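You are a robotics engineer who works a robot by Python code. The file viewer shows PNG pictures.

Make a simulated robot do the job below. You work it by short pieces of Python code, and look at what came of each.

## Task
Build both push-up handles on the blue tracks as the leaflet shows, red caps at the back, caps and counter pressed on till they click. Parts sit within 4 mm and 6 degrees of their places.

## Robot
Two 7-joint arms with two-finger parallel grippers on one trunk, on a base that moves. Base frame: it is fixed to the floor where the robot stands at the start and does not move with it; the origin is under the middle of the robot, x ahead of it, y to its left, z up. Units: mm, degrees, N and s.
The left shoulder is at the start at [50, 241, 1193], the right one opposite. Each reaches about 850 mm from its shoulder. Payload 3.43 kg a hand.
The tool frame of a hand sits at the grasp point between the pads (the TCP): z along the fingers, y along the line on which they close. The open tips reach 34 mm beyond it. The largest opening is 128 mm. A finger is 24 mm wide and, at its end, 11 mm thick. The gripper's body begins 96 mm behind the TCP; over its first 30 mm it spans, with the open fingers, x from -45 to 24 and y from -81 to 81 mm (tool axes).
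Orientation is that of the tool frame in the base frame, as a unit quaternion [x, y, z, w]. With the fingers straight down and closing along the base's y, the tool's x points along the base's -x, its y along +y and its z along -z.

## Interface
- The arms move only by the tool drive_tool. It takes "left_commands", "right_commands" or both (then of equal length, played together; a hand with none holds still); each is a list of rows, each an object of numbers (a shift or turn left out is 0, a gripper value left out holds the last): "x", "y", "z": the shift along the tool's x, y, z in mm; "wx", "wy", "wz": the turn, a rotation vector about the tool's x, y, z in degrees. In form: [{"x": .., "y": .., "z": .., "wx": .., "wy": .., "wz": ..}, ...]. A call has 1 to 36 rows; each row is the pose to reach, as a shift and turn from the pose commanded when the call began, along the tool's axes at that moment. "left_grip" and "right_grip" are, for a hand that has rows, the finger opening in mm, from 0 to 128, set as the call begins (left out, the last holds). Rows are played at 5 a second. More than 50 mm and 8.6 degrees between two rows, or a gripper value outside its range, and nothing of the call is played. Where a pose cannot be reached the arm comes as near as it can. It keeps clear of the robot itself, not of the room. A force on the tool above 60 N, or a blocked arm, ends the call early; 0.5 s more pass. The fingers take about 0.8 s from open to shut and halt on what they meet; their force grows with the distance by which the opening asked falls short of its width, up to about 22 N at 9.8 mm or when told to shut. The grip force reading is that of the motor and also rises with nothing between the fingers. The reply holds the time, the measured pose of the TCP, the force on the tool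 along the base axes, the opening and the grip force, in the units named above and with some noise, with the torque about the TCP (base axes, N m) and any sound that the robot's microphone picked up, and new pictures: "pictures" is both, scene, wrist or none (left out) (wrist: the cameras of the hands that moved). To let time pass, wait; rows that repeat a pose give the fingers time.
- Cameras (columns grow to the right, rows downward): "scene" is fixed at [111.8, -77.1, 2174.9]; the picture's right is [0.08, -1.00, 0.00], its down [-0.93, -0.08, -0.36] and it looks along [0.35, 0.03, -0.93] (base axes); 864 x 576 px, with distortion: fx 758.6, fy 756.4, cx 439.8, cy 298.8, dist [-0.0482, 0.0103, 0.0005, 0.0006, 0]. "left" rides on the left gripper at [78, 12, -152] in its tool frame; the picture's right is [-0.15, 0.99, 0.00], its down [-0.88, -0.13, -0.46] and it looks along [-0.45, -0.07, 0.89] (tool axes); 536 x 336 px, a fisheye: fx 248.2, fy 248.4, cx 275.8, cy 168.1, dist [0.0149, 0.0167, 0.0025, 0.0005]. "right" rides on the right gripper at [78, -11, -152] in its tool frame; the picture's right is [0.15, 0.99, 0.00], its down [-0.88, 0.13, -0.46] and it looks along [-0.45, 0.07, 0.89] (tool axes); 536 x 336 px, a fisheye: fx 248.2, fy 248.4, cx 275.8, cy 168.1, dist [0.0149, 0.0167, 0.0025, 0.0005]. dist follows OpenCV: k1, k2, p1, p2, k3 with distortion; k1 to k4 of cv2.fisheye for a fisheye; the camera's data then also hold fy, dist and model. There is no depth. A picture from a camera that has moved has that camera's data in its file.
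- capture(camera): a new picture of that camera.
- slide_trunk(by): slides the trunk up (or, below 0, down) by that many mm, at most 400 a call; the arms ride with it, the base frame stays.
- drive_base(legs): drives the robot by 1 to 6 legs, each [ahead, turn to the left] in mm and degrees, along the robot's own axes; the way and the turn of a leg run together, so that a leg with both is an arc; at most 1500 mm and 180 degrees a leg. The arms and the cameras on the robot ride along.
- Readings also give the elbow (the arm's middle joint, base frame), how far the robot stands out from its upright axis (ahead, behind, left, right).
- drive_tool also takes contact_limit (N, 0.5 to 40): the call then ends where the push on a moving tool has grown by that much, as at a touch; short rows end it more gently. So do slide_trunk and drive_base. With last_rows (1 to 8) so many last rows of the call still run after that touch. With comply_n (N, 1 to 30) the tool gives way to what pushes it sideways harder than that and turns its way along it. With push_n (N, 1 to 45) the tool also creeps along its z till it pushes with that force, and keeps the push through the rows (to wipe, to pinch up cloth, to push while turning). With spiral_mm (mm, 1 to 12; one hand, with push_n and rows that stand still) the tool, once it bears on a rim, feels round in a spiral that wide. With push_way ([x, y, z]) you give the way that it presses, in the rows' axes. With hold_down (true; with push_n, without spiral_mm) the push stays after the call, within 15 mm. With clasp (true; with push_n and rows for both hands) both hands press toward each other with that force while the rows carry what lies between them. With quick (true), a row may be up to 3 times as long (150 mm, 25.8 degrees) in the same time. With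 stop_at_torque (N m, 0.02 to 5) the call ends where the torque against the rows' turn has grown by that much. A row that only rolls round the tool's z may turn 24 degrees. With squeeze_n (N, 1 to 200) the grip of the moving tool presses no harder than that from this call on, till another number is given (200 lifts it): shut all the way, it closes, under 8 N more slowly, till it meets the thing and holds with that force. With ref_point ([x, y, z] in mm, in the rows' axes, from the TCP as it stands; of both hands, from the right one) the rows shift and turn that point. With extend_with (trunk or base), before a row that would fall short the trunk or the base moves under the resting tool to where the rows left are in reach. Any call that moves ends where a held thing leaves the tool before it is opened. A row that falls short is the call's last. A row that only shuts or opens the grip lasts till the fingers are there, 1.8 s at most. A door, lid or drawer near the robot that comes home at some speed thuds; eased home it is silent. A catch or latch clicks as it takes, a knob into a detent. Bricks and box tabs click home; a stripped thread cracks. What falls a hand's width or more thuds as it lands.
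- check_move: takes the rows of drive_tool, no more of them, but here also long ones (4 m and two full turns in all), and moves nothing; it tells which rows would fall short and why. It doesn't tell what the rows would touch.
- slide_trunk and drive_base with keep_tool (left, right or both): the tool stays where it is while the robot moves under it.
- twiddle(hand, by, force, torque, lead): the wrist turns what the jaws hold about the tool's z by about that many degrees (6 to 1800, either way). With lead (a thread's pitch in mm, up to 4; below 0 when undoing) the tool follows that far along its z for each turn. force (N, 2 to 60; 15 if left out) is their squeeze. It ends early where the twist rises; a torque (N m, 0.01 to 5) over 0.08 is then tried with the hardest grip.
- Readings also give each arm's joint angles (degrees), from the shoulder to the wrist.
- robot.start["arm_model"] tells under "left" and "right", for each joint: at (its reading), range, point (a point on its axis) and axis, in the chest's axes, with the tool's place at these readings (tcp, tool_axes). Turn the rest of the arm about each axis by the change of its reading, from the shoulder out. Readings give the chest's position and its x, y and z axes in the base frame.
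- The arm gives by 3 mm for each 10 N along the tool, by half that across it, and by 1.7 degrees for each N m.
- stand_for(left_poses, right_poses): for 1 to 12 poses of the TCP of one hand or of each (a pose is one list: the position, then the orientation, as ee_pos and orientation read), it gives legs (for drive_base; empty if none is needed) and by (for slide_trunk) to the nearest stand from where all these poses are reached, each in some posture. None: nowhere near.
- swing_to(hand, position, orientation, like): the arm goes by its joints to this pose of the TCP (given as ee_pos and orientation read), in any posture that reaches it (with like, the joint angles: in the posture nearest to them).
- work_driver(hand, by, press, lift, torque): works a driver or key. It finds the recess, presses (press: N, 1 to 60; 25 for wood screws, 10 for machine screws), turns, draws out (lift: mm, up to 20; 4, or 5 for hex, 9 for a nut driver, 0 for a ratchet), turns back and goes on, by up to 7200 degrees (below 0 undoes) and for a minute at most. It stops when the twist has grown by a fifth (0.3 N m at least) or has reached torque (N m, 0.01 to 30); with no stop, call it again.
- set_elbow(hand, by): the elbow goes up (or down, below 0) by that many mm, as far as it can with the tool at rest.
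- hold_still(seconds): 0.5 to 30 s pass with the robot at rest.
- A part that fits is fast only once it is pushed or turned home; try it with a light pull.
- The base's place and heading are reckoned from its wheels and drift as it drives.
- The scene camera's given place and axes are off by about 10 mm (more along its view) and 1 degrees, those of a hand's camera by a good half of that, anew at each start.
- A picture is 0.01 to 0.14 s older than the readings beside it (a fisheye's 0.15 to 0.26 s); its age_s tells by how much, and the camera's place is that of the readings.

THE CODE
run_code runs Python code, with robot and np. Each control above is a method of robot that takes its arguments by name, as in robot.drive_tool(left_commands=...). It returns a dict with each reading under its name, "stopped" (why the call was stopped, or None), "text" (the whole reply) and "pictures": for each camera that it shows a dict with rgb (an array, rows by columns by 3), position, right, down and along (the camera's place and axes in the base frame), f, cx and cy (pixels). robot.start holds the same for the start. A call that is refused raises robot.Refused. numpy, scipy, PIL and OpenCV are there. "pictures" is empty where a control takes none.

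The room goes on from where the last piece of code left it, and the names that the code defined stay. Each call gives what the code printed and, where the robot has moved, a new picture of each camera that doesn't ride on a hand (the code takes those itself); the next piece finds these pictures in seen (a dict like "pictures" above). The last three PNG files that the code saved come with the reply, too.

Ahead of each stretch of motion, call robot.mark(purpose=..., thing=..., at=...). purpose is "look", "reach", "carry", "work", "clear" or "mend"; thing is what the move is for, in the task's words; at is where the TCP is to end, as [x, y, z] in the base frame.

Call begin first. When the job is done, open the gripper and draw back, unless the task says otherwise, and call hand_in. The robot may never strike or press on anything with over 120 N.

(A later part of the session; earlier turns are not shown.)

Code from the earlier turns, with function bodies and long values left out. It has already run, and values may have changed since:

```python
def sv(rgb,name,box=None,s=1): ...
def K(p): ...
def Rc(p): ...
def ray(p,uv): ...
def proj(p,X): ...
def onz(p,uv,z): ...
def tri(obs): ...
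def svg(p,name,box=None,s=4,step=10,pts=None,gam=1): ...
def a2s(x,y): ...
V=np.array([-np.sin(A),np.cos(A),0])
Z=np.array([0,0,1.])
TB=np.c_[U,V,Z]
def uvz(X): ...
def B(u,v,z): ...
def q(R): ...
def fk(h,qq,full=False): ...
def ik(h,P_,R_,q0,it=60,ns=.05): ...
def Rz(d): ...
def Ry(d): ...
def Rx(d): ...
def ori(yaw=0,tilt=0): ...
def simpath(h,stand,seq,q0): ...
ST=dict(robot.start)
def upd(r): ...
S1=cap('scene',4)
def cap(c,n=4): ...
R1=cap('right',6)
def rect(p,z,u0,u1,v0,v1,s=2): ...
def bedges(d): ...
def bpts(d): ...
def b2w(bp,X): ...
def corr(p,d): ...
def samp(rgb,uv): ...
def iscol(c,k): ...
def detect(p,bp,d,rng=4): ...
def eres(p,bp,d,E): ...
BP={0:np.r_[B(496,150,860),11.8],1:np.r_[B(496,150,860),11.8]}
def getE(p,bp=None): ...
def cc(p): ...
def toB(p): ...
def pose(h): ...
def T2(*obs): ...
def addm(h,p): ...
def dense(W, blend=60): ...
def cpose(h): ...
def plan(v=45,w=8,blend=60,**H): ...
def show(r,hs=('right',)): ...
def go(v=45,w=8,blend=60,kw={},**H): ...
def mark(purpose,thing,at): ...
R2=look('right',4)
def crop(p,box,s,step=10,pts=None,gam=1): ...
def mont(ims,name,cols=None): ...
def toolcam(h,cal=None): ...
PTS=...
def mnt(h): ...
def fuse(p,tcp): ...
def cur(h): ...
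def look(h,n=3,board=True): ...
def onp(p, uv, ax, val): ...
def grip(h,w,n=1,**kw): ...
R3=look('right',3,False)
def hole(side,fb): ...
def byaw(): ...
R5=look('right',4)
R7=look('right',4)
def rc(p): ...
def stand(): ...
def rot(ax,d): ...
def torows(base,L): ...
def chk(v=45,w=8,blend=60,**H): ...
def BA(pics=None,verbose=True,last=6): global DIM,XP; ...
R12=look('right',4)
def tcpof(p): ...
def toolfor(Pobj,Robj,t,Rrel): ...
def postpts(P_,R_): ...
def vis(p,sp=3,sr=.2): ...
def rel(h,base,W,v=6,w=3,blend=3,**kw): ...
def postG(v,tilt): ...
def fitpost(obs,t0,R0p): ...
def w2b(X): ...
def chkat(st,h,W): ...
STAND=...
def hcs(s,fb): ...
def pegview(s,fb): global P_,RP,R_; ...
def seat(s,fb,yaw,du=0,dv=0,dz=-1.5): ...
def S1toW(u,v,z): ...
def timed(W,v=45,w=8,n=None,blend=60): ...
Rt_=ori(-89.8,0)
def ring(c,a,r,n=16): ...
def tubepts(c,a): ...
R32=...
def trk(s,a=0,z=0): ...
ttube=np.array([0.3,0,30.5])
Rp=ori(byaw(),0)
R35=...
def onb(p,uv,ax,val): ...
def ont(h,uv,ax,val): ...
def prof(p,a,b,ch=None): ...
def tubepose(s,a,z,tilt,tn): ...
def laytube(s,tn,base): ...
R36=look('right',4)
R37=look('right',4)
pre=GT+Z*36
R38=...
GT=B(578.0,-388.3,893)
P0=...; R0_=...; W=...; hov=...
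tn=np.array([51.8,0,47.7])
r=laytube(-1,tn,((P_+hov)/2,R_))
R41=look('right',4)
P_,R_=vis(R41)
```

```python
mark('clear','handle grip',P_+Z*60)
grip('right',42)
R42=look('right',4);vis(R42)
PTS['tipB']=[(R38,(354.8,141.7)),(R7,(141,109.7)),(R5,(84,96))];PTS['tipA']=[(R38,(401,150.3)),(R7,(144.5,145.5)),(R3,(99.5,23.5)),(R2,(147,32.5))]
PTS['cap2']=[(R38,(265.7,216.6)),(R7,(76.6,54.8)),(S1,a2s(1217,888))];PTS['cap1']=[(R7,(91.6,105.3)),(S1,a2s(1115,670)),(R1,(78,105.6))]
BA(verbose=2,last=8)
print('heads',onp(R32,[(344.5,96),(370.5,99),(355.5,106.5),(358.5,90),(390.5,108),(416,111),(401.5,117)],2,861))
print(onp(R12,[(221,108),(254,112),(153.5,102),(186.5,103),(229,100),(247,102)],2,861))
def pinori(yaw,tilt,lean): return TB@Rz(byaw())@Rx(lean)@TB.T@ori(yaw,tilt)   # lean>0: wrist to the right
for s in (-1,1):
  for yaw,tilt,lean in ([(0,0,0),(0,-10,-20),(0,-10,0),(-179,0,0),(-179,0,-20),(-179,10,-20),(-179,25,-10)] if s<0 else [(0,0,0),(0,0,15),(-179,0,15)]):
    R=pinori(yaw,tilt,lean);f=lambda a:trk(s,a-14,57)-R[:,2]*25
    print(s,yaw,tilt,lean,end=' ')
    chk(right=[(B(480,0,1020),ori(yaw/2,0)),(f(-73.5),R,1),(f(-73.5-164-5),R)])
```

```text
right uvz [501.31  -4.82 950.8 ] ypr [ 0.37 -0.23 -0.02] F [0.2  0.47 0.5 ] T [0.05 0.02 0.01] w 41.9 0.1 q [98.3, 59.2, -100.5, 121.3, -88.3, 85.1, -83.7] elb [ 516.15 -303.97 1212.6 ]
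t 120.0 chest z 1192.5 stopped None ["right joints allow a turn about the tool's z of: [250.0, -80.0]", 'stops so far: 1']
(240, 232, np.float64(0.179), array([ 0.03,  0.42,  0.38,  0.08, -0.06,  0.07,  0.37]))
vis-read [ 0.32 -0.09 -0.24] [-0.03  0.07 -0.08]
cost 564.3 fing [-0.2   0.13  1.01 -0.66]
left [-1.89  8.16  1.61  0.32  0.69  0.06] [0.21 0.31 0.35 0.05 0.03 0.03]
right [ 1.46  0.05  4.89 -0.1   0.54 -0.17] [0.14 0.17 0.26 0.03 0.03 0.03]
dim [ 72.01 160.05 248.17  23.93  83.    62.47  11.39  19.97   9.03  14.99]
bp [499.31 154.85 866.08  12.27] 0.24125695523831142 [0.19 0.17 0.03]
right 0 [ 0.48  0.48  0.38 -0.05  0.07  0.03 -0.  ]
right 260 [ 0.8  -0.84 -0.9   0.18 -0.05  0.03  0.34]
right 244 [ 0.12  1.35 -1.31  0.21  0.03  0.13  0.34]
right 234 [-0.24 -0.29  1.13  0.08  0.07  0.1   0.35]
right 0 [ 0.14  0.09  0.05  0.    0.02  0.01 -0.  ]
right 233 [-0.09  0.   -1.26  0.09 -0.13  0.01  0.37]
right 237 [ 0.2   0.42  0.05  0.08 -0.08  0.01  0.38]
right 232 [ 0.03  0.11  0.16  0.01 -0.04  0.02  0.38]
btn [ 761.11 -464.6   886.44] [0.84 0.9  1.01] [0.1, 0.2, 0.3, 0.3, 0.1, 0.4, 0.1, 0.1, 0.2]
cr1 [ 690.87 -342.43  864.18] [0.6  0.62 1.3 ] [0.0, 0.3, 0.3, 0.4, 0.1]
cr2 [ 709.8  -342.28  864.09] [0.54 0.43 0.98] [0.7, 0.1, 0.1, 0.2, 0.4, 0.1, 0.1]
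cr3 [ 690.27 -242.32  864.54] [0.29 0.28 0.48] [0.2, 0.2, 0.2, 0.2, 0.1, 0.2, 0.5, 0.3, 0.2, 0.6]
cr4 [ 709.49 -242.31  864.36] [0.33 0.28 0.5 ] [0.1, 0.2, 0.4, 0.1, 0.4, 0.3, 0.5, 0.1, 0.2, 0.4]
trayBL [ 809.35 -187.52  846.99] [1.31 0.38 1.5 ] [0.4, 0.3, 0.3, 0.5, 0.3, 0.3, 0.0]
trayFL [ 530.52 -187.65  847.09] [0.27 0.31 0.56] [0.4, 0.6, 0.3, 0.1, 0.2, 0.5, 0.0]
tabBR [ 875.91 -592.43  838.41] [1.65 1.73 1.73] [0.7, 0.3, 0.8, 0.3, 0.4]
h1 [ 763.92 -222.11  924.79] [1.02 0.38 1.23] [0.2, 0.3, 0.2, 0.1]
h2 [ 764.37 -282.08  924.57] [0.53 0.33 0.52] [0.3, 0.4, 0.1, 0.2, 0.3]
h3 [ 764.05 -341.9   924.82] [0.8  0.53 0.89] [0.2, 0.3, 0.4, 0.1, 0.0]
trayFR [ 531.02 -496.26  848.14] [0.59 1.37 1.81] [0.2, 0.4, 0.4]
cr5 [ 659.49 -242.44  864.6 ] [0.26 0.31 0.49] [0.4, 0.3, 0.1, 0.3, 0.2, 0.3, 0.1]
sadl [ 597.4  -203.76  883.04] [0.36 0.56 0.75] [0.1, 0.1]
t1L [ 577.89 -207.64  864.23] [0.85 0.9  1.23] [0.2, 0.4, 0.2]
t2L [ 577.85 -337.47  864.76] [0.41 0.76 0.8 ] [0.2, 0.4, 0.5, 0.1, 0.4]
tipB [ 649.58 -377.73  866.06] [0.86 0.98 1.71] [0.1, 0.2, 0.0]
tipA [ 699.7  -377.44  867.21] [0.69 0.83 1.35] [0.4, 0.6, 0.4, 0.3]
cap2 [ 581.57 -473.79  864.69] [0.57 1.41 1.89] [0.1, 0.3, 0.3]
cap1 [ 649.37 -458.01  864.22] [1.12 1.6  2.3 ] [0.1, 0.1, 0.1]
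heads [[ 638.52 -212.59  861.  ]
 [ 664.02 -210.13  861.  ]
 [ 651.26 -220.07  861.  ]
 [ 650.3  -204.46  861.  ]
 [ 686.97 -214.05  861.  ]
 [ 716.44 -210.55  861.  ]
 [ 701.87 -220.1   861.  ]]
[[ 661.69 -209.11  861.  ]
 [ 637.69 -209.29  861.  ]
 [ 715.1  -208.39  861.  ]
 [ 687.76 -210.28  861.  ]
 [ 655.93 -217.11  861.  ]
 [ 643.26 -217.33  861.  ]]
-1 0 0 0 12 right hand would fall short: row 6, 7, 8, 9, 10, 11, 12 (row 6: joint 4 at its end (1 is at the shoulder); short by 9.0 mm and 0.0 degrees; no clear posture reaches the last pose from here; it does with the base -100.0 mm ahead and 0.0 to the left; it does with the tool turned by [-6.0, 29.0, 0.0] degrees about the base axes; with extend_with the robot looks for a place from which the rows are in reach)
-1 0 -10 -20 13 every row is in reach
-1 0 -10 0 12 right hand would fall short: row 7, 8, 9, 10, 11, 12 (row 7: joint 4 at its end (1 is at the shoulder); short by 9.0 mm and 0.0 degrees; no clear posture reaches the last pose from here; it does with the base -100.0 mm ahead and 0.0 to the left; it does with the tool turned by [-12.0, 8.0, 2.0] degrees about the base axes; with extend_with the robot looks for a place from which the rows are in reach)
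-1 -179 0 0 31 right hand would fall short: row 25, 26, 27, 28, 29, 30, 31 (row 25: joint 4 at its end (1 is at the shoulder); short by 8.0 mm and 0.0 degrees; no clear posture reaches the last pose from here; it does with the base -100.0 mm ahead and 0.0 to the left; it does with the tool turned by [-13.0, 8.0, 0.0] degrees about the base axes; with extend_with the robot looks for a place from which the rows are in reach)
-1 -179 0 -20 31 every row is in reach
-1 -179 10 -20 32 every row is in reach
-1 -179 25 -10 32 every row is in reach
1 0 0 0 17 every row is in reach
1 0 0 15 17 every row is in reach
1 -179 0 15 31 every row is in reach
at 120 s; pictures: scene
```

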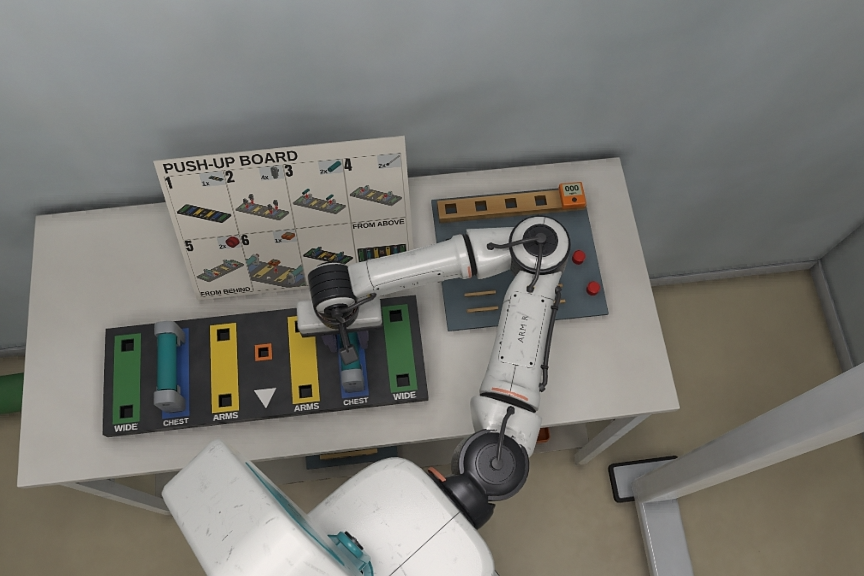

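```python
for lean in (-20,-25):
    R=pinori(0,0,lean);f=lambda a:trk(-1,a-14,57)-R[:,2]*24
    chk(right=[(B(480,0,1020),ori(0,0)),(f(-73.5),R,1),(f(-73.5-160-8),R)])
Rn=ori(-89.9,0);GP=B(649.8,-205.6,890);pre=GP+Z*36
P0,R0_=cur('right')
W=[(P0+Z*55,R0_,22),(pre+B(-12,0,50),Rn,40),(pre,Rn)]
def pinpts(c,a): return np.r_[ring(c,a,13,20),ring(c-a*12,a,13,20),ring(c+a*50,a,6,8),ring(c+a*100,a,6,8),ring(c+a*150,a,6,8),[c+a*160]]
if chk(right=W):
    mark('reach','handle pin',pre)
    r=go(right=W)
    R43=look('right',4);R43['sig']=2
    svg(R43,'r.png',(150,60,400,270),5,10,proj(cc(R43),np.r_[pinpts(B(649.8,-219.3,865),-V),pinpts(B(699.8,-219.3,865),-V)]),.7)
```

```text
12 right hand would fall short: row 8, 9, 10, 11, 12 (row 8: the arm would meet the robot's body; short by 10.0 mm and 0.0 degrees; no clear posture reaches the last pose from here; it does with the base -100.0 mm ahead and 0.0 to the left; it does with the tool turned by [-15.0, -3.0, 0.0] degrees about the base axes; with extend_with the robot looks for a place from which the rows are in reach)
13 right hand would fall short: row 10, 11, 12, 13 (row 10: the arm would meet the robot's body; short by 14.0 mm and 0.0 degrees; no clear posture reaches the last pose from here; it does with the base -100.0 mm ahead and 0.0 to the left; it does with the tool turned by [-15.0, -3.0, 0.0] degrees about the base axes; with extend_with the robot looks for a place from which the rows are in reach)
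18 every row is in reach
right uvz [ 651.54 -204.56  924.9 ] ypr [-89.78   0.27  -0.22] F [ 0.71 -0.05 -0.4 ] T [-0.04  0.02 -0.01] w 41.9 0.1 q [96.0, 84.8, -102.2, 98.8, -90.1, 83.7, -41.3] elb [ 444.51 -418.03 1192.1 ]
t 123.7 chest z 1193.3 stopped None ["right joints allow a turn about the tool's z of: [210.0, -130.0]", 'stops so far: 1']
(24, 23, np.float64(0.116), array([-0.86,  0.98, -0.73, -0.01, -0.11, -0.09,  0.44]))
at 124 s; pictures: scene, r.png
```

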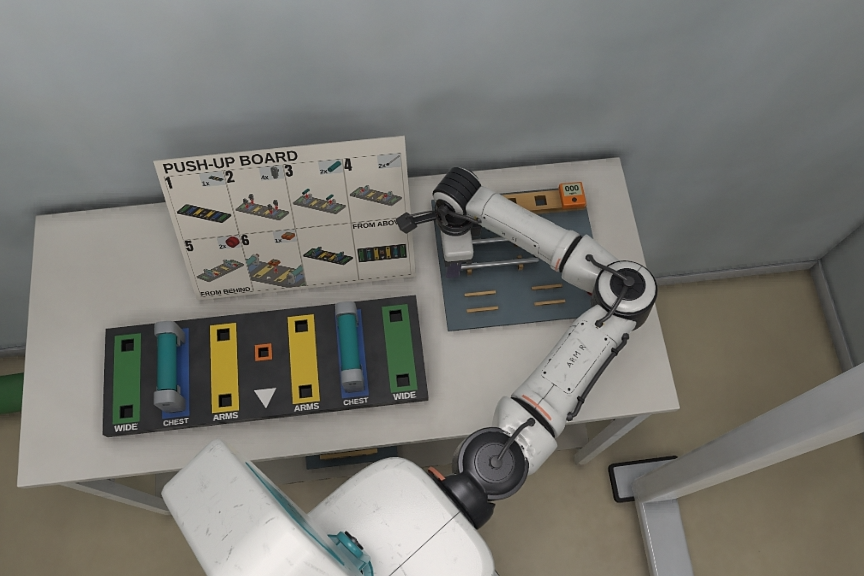

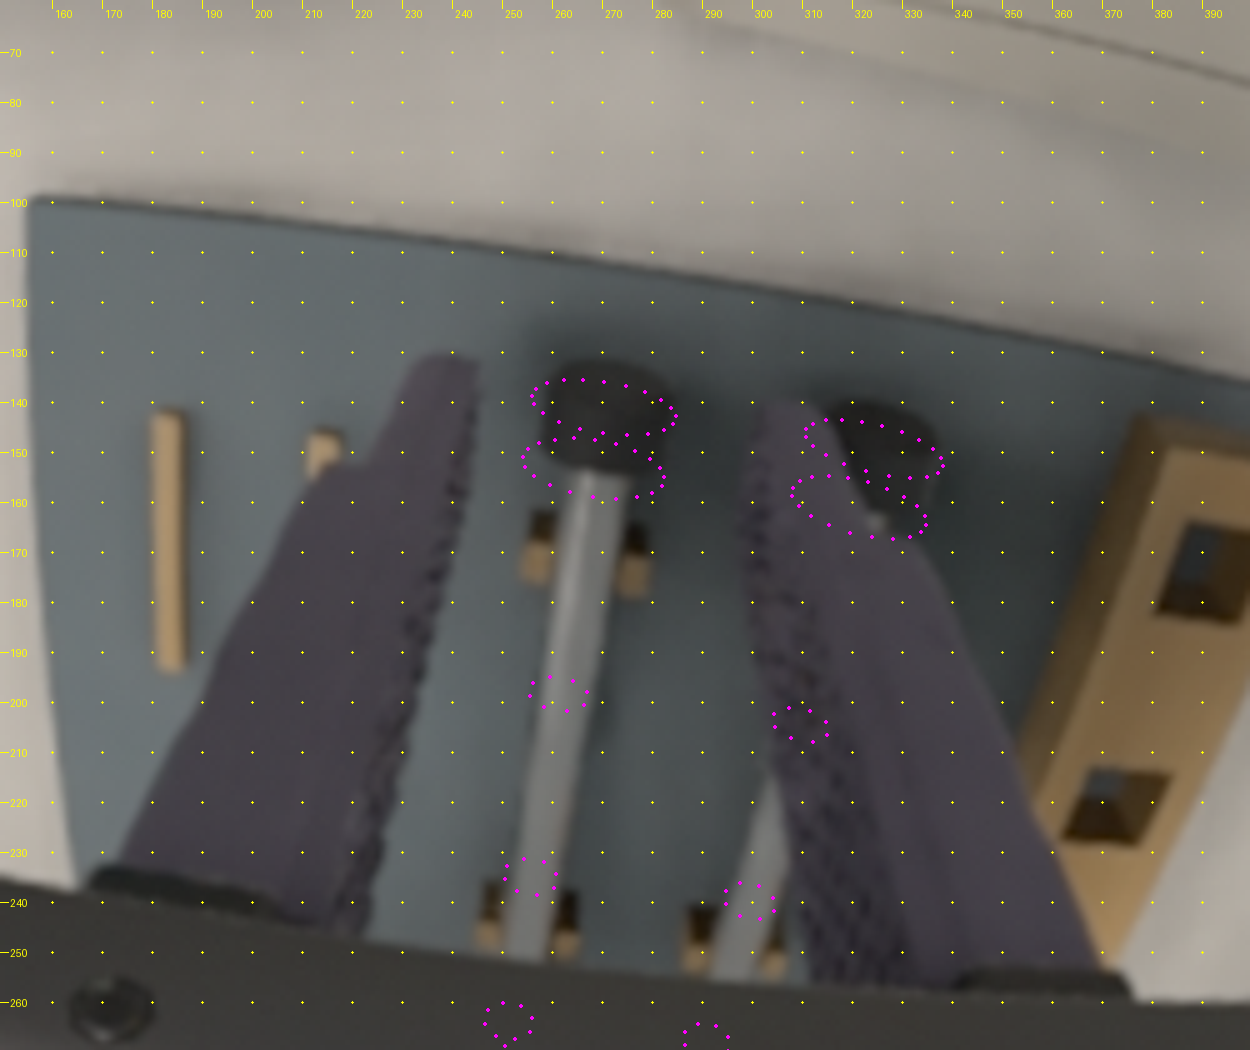

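```python
PTS['cr5'].append((R43,(276,174.7)));PTS['trayFL'].append((R43,(155.3,99.8)))
BA(last=2)
for p in (R32,R12,R7,R43):
    pass
c=B(650,-215.5,865.5);c2=B(700,-215.5,865.5)
def pinpts(c,a): return np.r_[ring(c,a,12,20),ring(c-a*12,a,12,20),ring(c+a*50,a,6,8),ring(c+a*100,a,6,8),ring(c+a*155,a,6,8),[c+a*163]]
pp=np.r_[pinpts(c,-V),pinpts(c2,-V)]
mont([crop(p,b,s,10,proj(toB(p),w2b(pp)),.6) for p,b,s in [(R43,(245,120,345,180),8),(R12,(140,80,265,135),6.4),(R32,(335,80,425,130),8.8),(R7,(250,110,300,180),6.8),(R38,(340,100,430,160),8),(R3,(270,5,330,60),8.5)]],'a.png',2)
```

```text
cost 568.2 fing [-0.21  0.13  1.01 -0.67]
left [-1.9   8.17  1.63  0.32  0.69  0.06] [0.21 0.31 0.35 0.05 0.03 0.03]
right [ 1.45  0.07  4.9  -0.1   0.54 -0.18] [0.14 0.17 0.25 0.03 0.03 0.03]
dim [ 72.01 160.05 248.16  23.93  83.    62.47  11.38  19.96   9.03  15.  ]
bp [499.34 154.87 866.07  12.27] 0.2411647673871501 [0.18 0.17 0.03]
right 232 [ 0.04  0.12  0.18  0.01 -0.04  0.02  0.37]
right 23 [-0.73  0.82 -0.66 -0.04 -0.12 -0.08  0.45]
at 124 s; pictures: a.png
```

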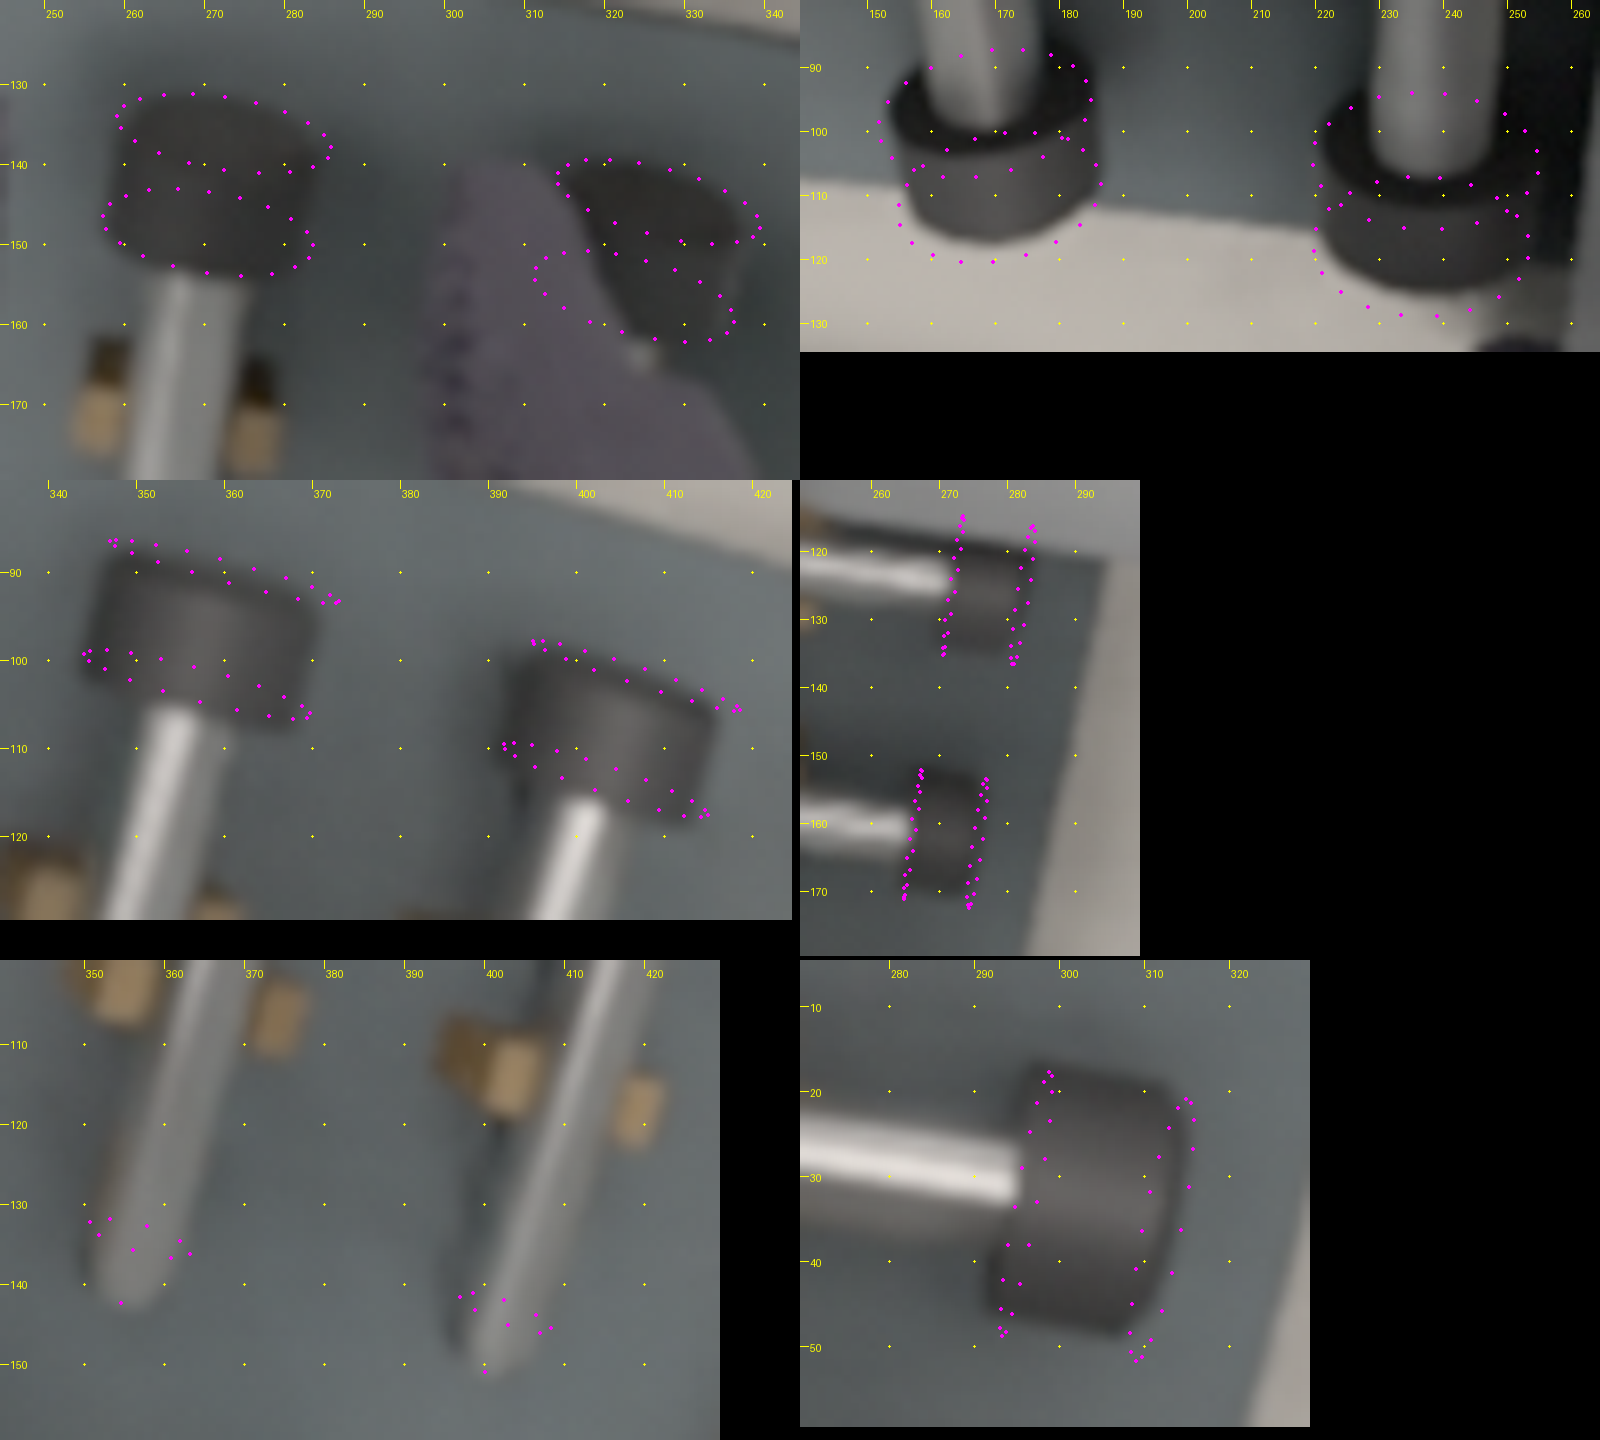

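```python
GP=B(650,-203.3,888)
mark('reach','handle pin',GP)
b=R43['tcp'];r=rel('right',((b[0]+pre)/2,b[1]),[(GP,Rn)],v=12)
if not r['stopped'] and np.linalg.norm(ST['right_contact_force'])<5:
    grip('right',0)
    R44=look('right',5,False)
    mark('carry','handle pin',GP+Z*30)
    r=rel('right',(GP,Rn),[(GP+Z*30,Rn)],v=10)
    R45=look('right',5,False)
    pt=pinpts(np.array([-13.5,0,24.5]),np.array([-1.,0,0]))
    mont([crop(p,(230,120,310,265),8,10,proj(toolcam('right'),pt),.55) for p in (R44,R45)],'a.png')
```

```text
right uvz [ 650.81 -204.61  887.1 ] ypr [-89.62  -0.23  -0.11] F [-0.45 -0.21  0.8 ] T [-0.   -0.01 -0.01] w 41.9 0.0 q [91.6, 83.4, -104.2, 97.7, -91.5, 77.6, -40.8] elb [ 444.77 -412.37 1187.3 ]
t 125.0 chest z 1193.2 stopped None ["right joints allow a turn about the tool's z of: [210.0, -130.0]", 'stops so far: 1']
right uvz [ 650.69 -204.69  886.9 ] ypr [-89.62  -0.32  -0.03] F [ 0.25 -0.26 -0.7 ] T [-0.03 -0.04  0.03] w 22.8 21.9 q [91.6, 83.4, -104.2, 97.7, -91.5, 77.6, -40.8] elb [ 444.77 -412.37 1187.3 ]
t 126.1 chest z 1193.2 stopped None ["right joints allow a turn about the tool's z of: [210.0, -130.0]", 'stops so far: 1']
right uvz [ 649.75 -202.86  917.7 ] ypr [-89.78  -0.07  -0.09] F [ 0.    0.51 -1.2 ] T [ 0.08 -0.01  0.  ] w 22.8 22.2 q [94.0, 84.4, -101.2, 99.0, -90.7, 82.8, -40.6] elb [ 442.78 -418.49 1193.  ]
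t 127.4 chest z 1193.2 stopped None ["right joints allow a turn about the tool's z of: [210.0, -130.0]", 'stops so far: 1']
at 127 s; pictures: scene, a.png
```

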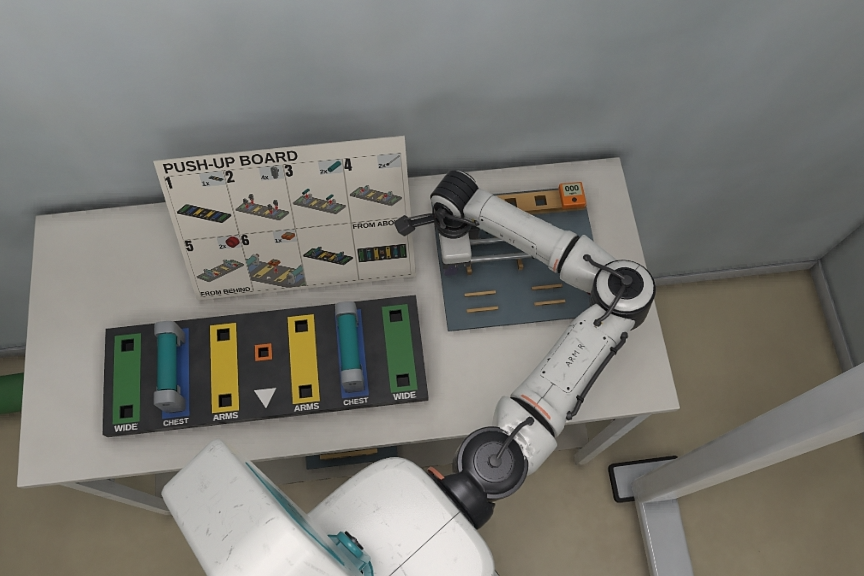

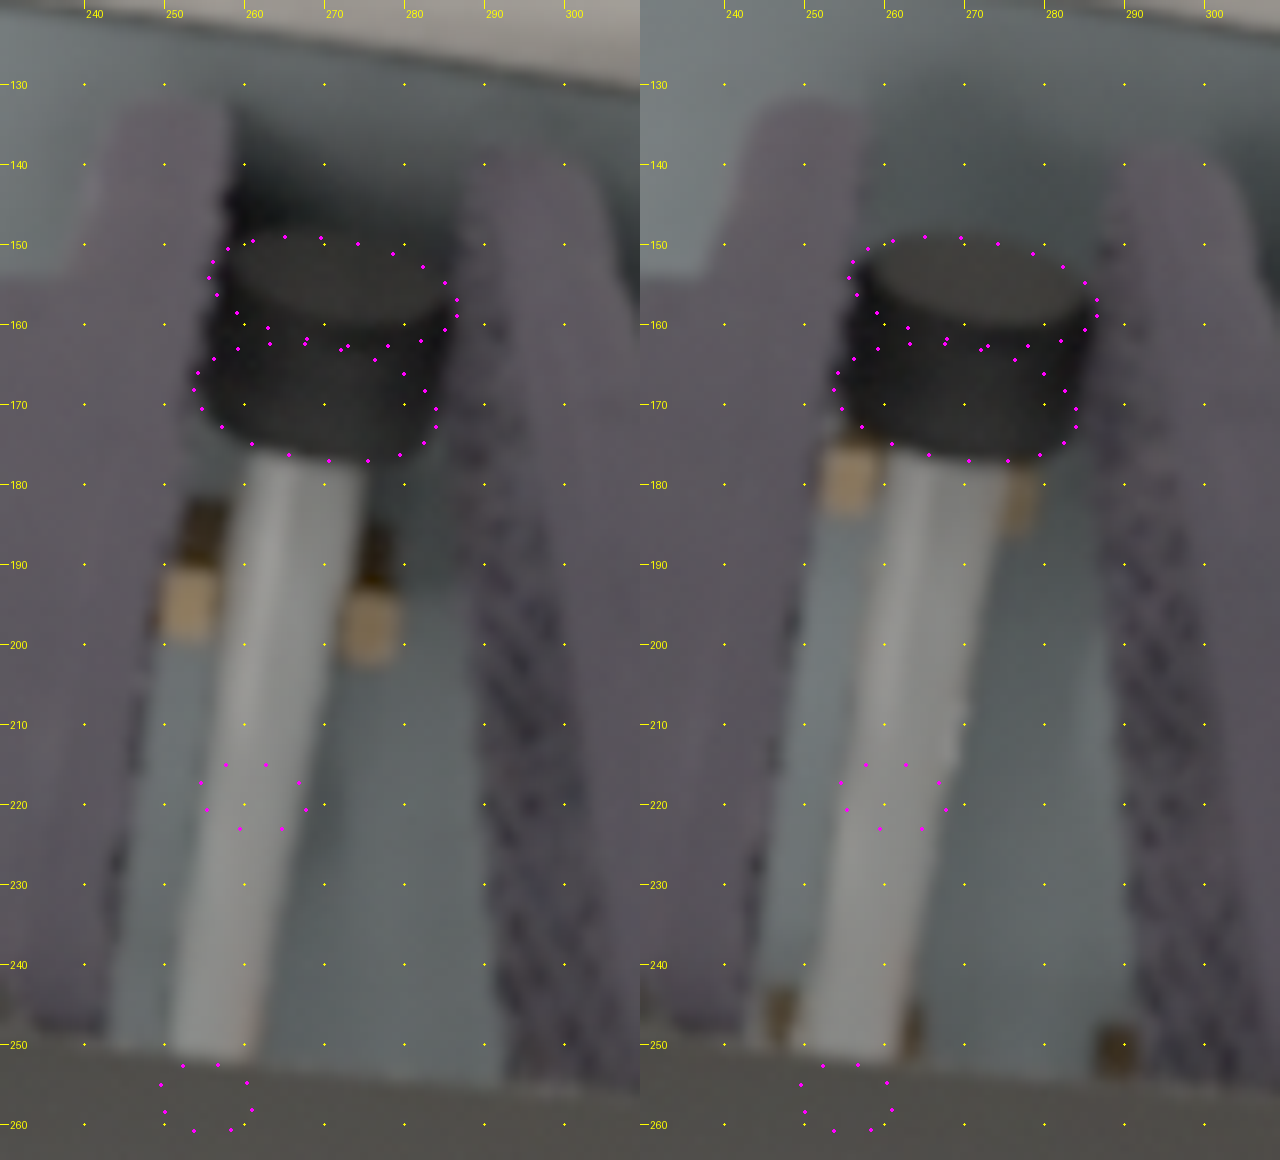

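```python
tpin=np.array([-12.7,0,23.5]);PL=163
def pinpose(s,a,R,db=0,dz=0): return trk(s,a,57+dz)+Rz(BP[STAND][3])[:,1]*db-R@tpin,R   # a: place of the head's inner face
Rq=pinori(0,0,10);hov=pinpose(1,-73.5-PL-8,Rq);print(uvz(hov[0]))
W=[(B(620,-195,990),Rn,35),(B(430,10,1000),ori(-60,0)),(hov[0]+B(-8,-30,30),pinori(-4,0,10),25),hov]
WL=[(B(360,490,1000),ori(4,0),40),(B(380,475,940),ori(0,0))]
if chk(right=W,left=WL):
    mark('carry','handle pin',hov[0])
    r=go(v=38,right=W,left=WL,kw=dict(left_grip=3))
    R46=look('right',4);L46=look('left',6);vis(L46);L46['sig']=2;S46=cap('scene',5);S46['stand']=0
    P_,R_=R46['tcp'];pp=np.r_[pinpts(P_+R_@tpin,-R_[:,0]),ring(trk(1,-73.5,57),Rz(BP[2][3])[:,0],6.5,10)]
    print('tip',w2b(P_+R_@(tpin+[-PL,0,0])),'head',w2b(P_+R_@tpin))
    svg(L46,'l.png',None,3,20,proj(rc(L46),pp),.8)
    mont([crop(R46,(230,120,310,265),6,10,proj(toolcam('right'),pt),.55),crop(S46,(130,380,200,480),8.5,10,proj(toB(S46),w2b(pp)),.7)],'a.png')
```

```text
[240.86 308.72 946.21]
21 every row is in reach
right uvz [244.23 309.39 943.6 ] ypr [0.31 0.12 9.7 ] F [0.16 0.27 0.  ] T [0.03 0.06 0.01] w 22.8 22.3 q [95.0, -9.5, -96.9, 88.9, -91.6, 75.2, -46.1] elb [ 431.89   37.98 1215.2 ]
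left uvz [379.74 474.88 940.6 ] ypr [-0.09 -0.01  0.11] F [ 0.39 -0.08 -0.8 ] T [-0.03 -0.03  0.05] w 4.1 0.1 q [96.5, 33.1, -103.8, 74.2, 98.1, -81.6, 4.8] elb [  77.19  478.53 1219.7 ]
t 132.5 chest z 1189.7 stopped None ["left joints allow a turn about the tool's z of: [170.0, -170.0]", "right joints allow a turn about the tool's z of: [220.0, -120.0]", 'stops so far: 1']
(0, 0)
(173, 160, np.float64(0.165), array([ 1.31,  0.02,  0.74, -0.09, -0.08, -0.05,  0.28]))
vis-read [0.27 1.02 0.07] [-0.04 -0.09  0.06]
tip [-78.7  160.4   54.07] head [-241.7   160.86   54.44]
at 133 s; pictures: scene, l.png, a.png
```

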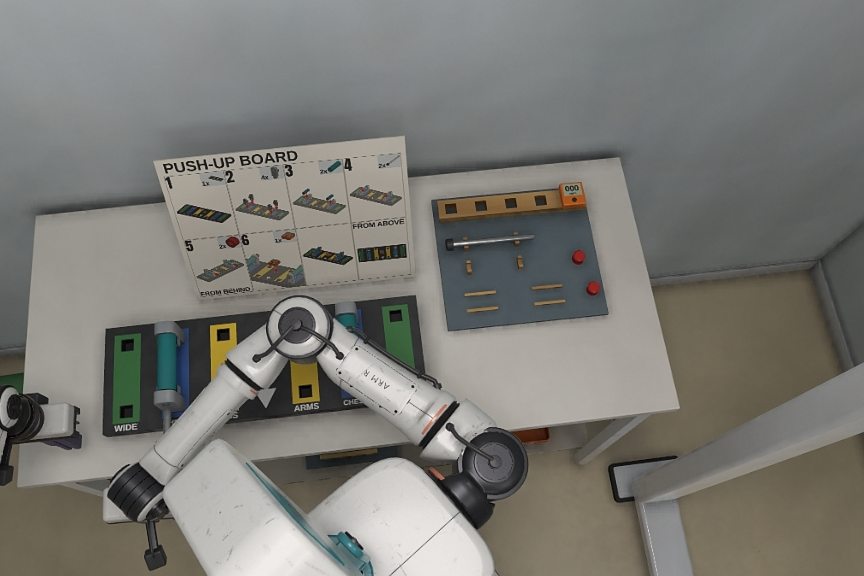

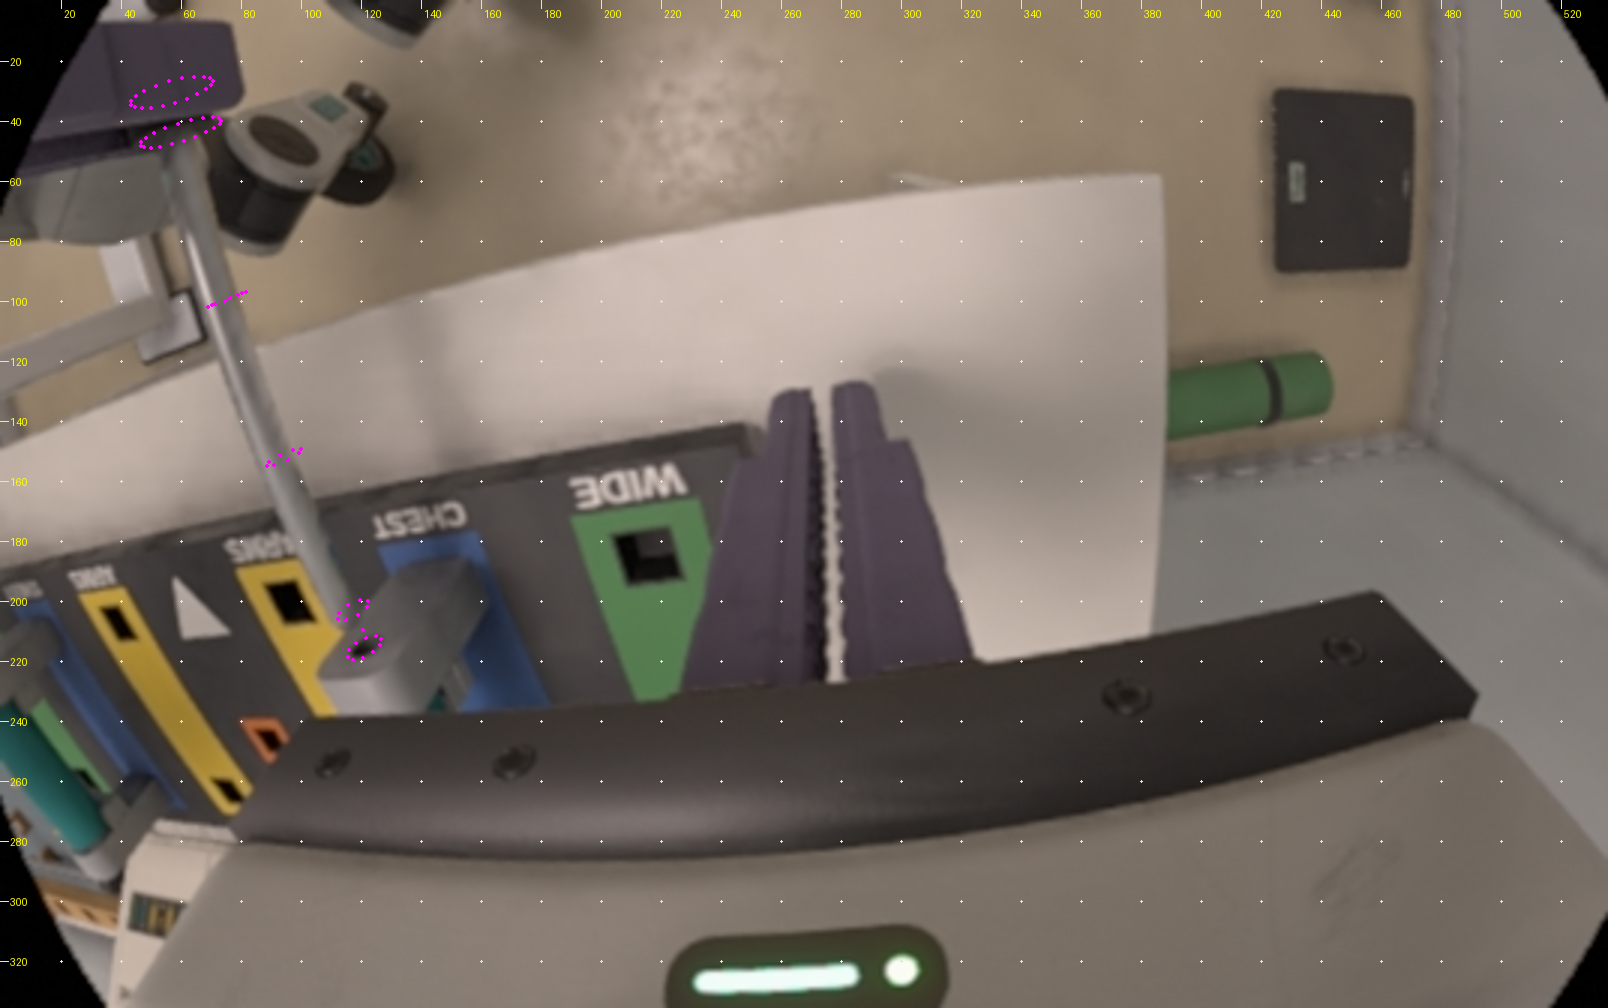

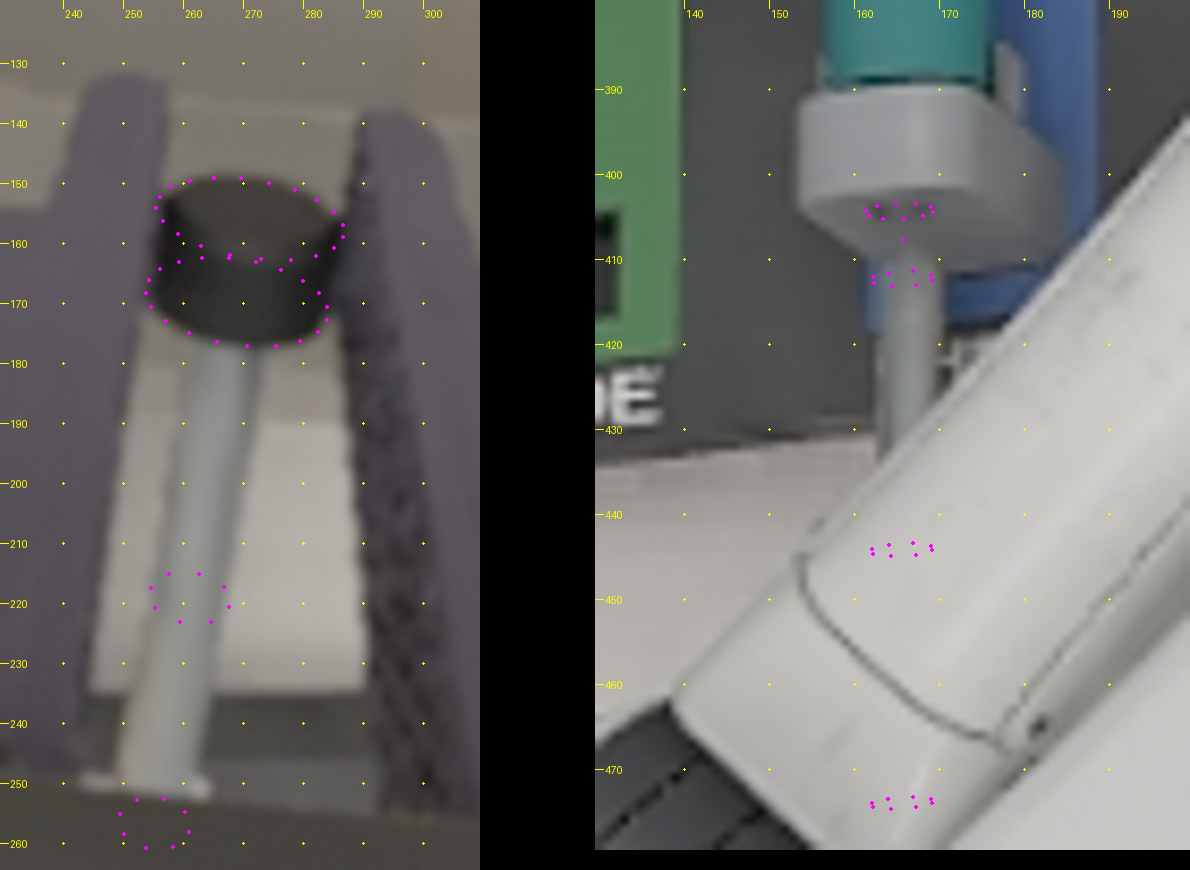

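```python
r=upd(robot.hold_still(seconds=0.5));show(r,['right'])
def pinview(s,lbox,sbox):
    global RQ,LQ,SQ,P_,R_
    RQ=look('right',4);LQ=look('left',8);vis(LQ);SQ=cap('scene',6);SQ['stand']=0
    P_,R_=RQ['tcp']
    if len(RQ['E'])>40: P_,R_=vis(RQ,1.5,.1)
    pp=np.r_[pinpts(P_+R_@tpin,-R_[:,0]),ring(trk(s,-73.5,57),Rz(BP[STAND][3])[:,0],6.5,10)]
    print('tip',w2b(P_+R_@(tpin+[-PL,0,0])),'head',w2b(P_+R_@tpin))
    mont([crop(LQ,lbox,5.5,10,proj(rc(LQ),pp),.8),crop(SQ,sbox,9,10,proj(toB(SQ),w2b(pp)),.7)],'a.png')
    return pp
pp=pinview(1,(30,20,170,240),(140,380,200,450))
mont([crop(LQ,(90,170,140,230),14,10,proj(rc(LQ),pp),.8),crop(L46,(90,170,140,230),14,10,None,.8)],'l.png')
```

```text
right uvz [244.19 309.2  943.8 ] ypr [0.31 0.12 9.7 ] F [-1.03  1.44 -1.6 ] T [ 0.    0.07 -0.02] w 22.8 21.9 q [95.1, -9.5, -96.9, 89.0, -91.6, 75.2, -46.1] elb [ 431.89   37.98 1215.2 ]
t 133.0 chest z 1189.7 stopped None ['stops so far: 1']
(0, 0)
(175, 161, np.float64(0.179), array([ 1.19,  0.11,  0.5 , -0.08, -0.08, -0.05,  0.27]))
vis-read [0.19 0.91 0.29] [-0.03 -0.1   0.06]
tip [-78.78 160.24  54.29] head [-241.78  160.7    54.65]
at 133 s; pictures: scene, a.png, l.png
```

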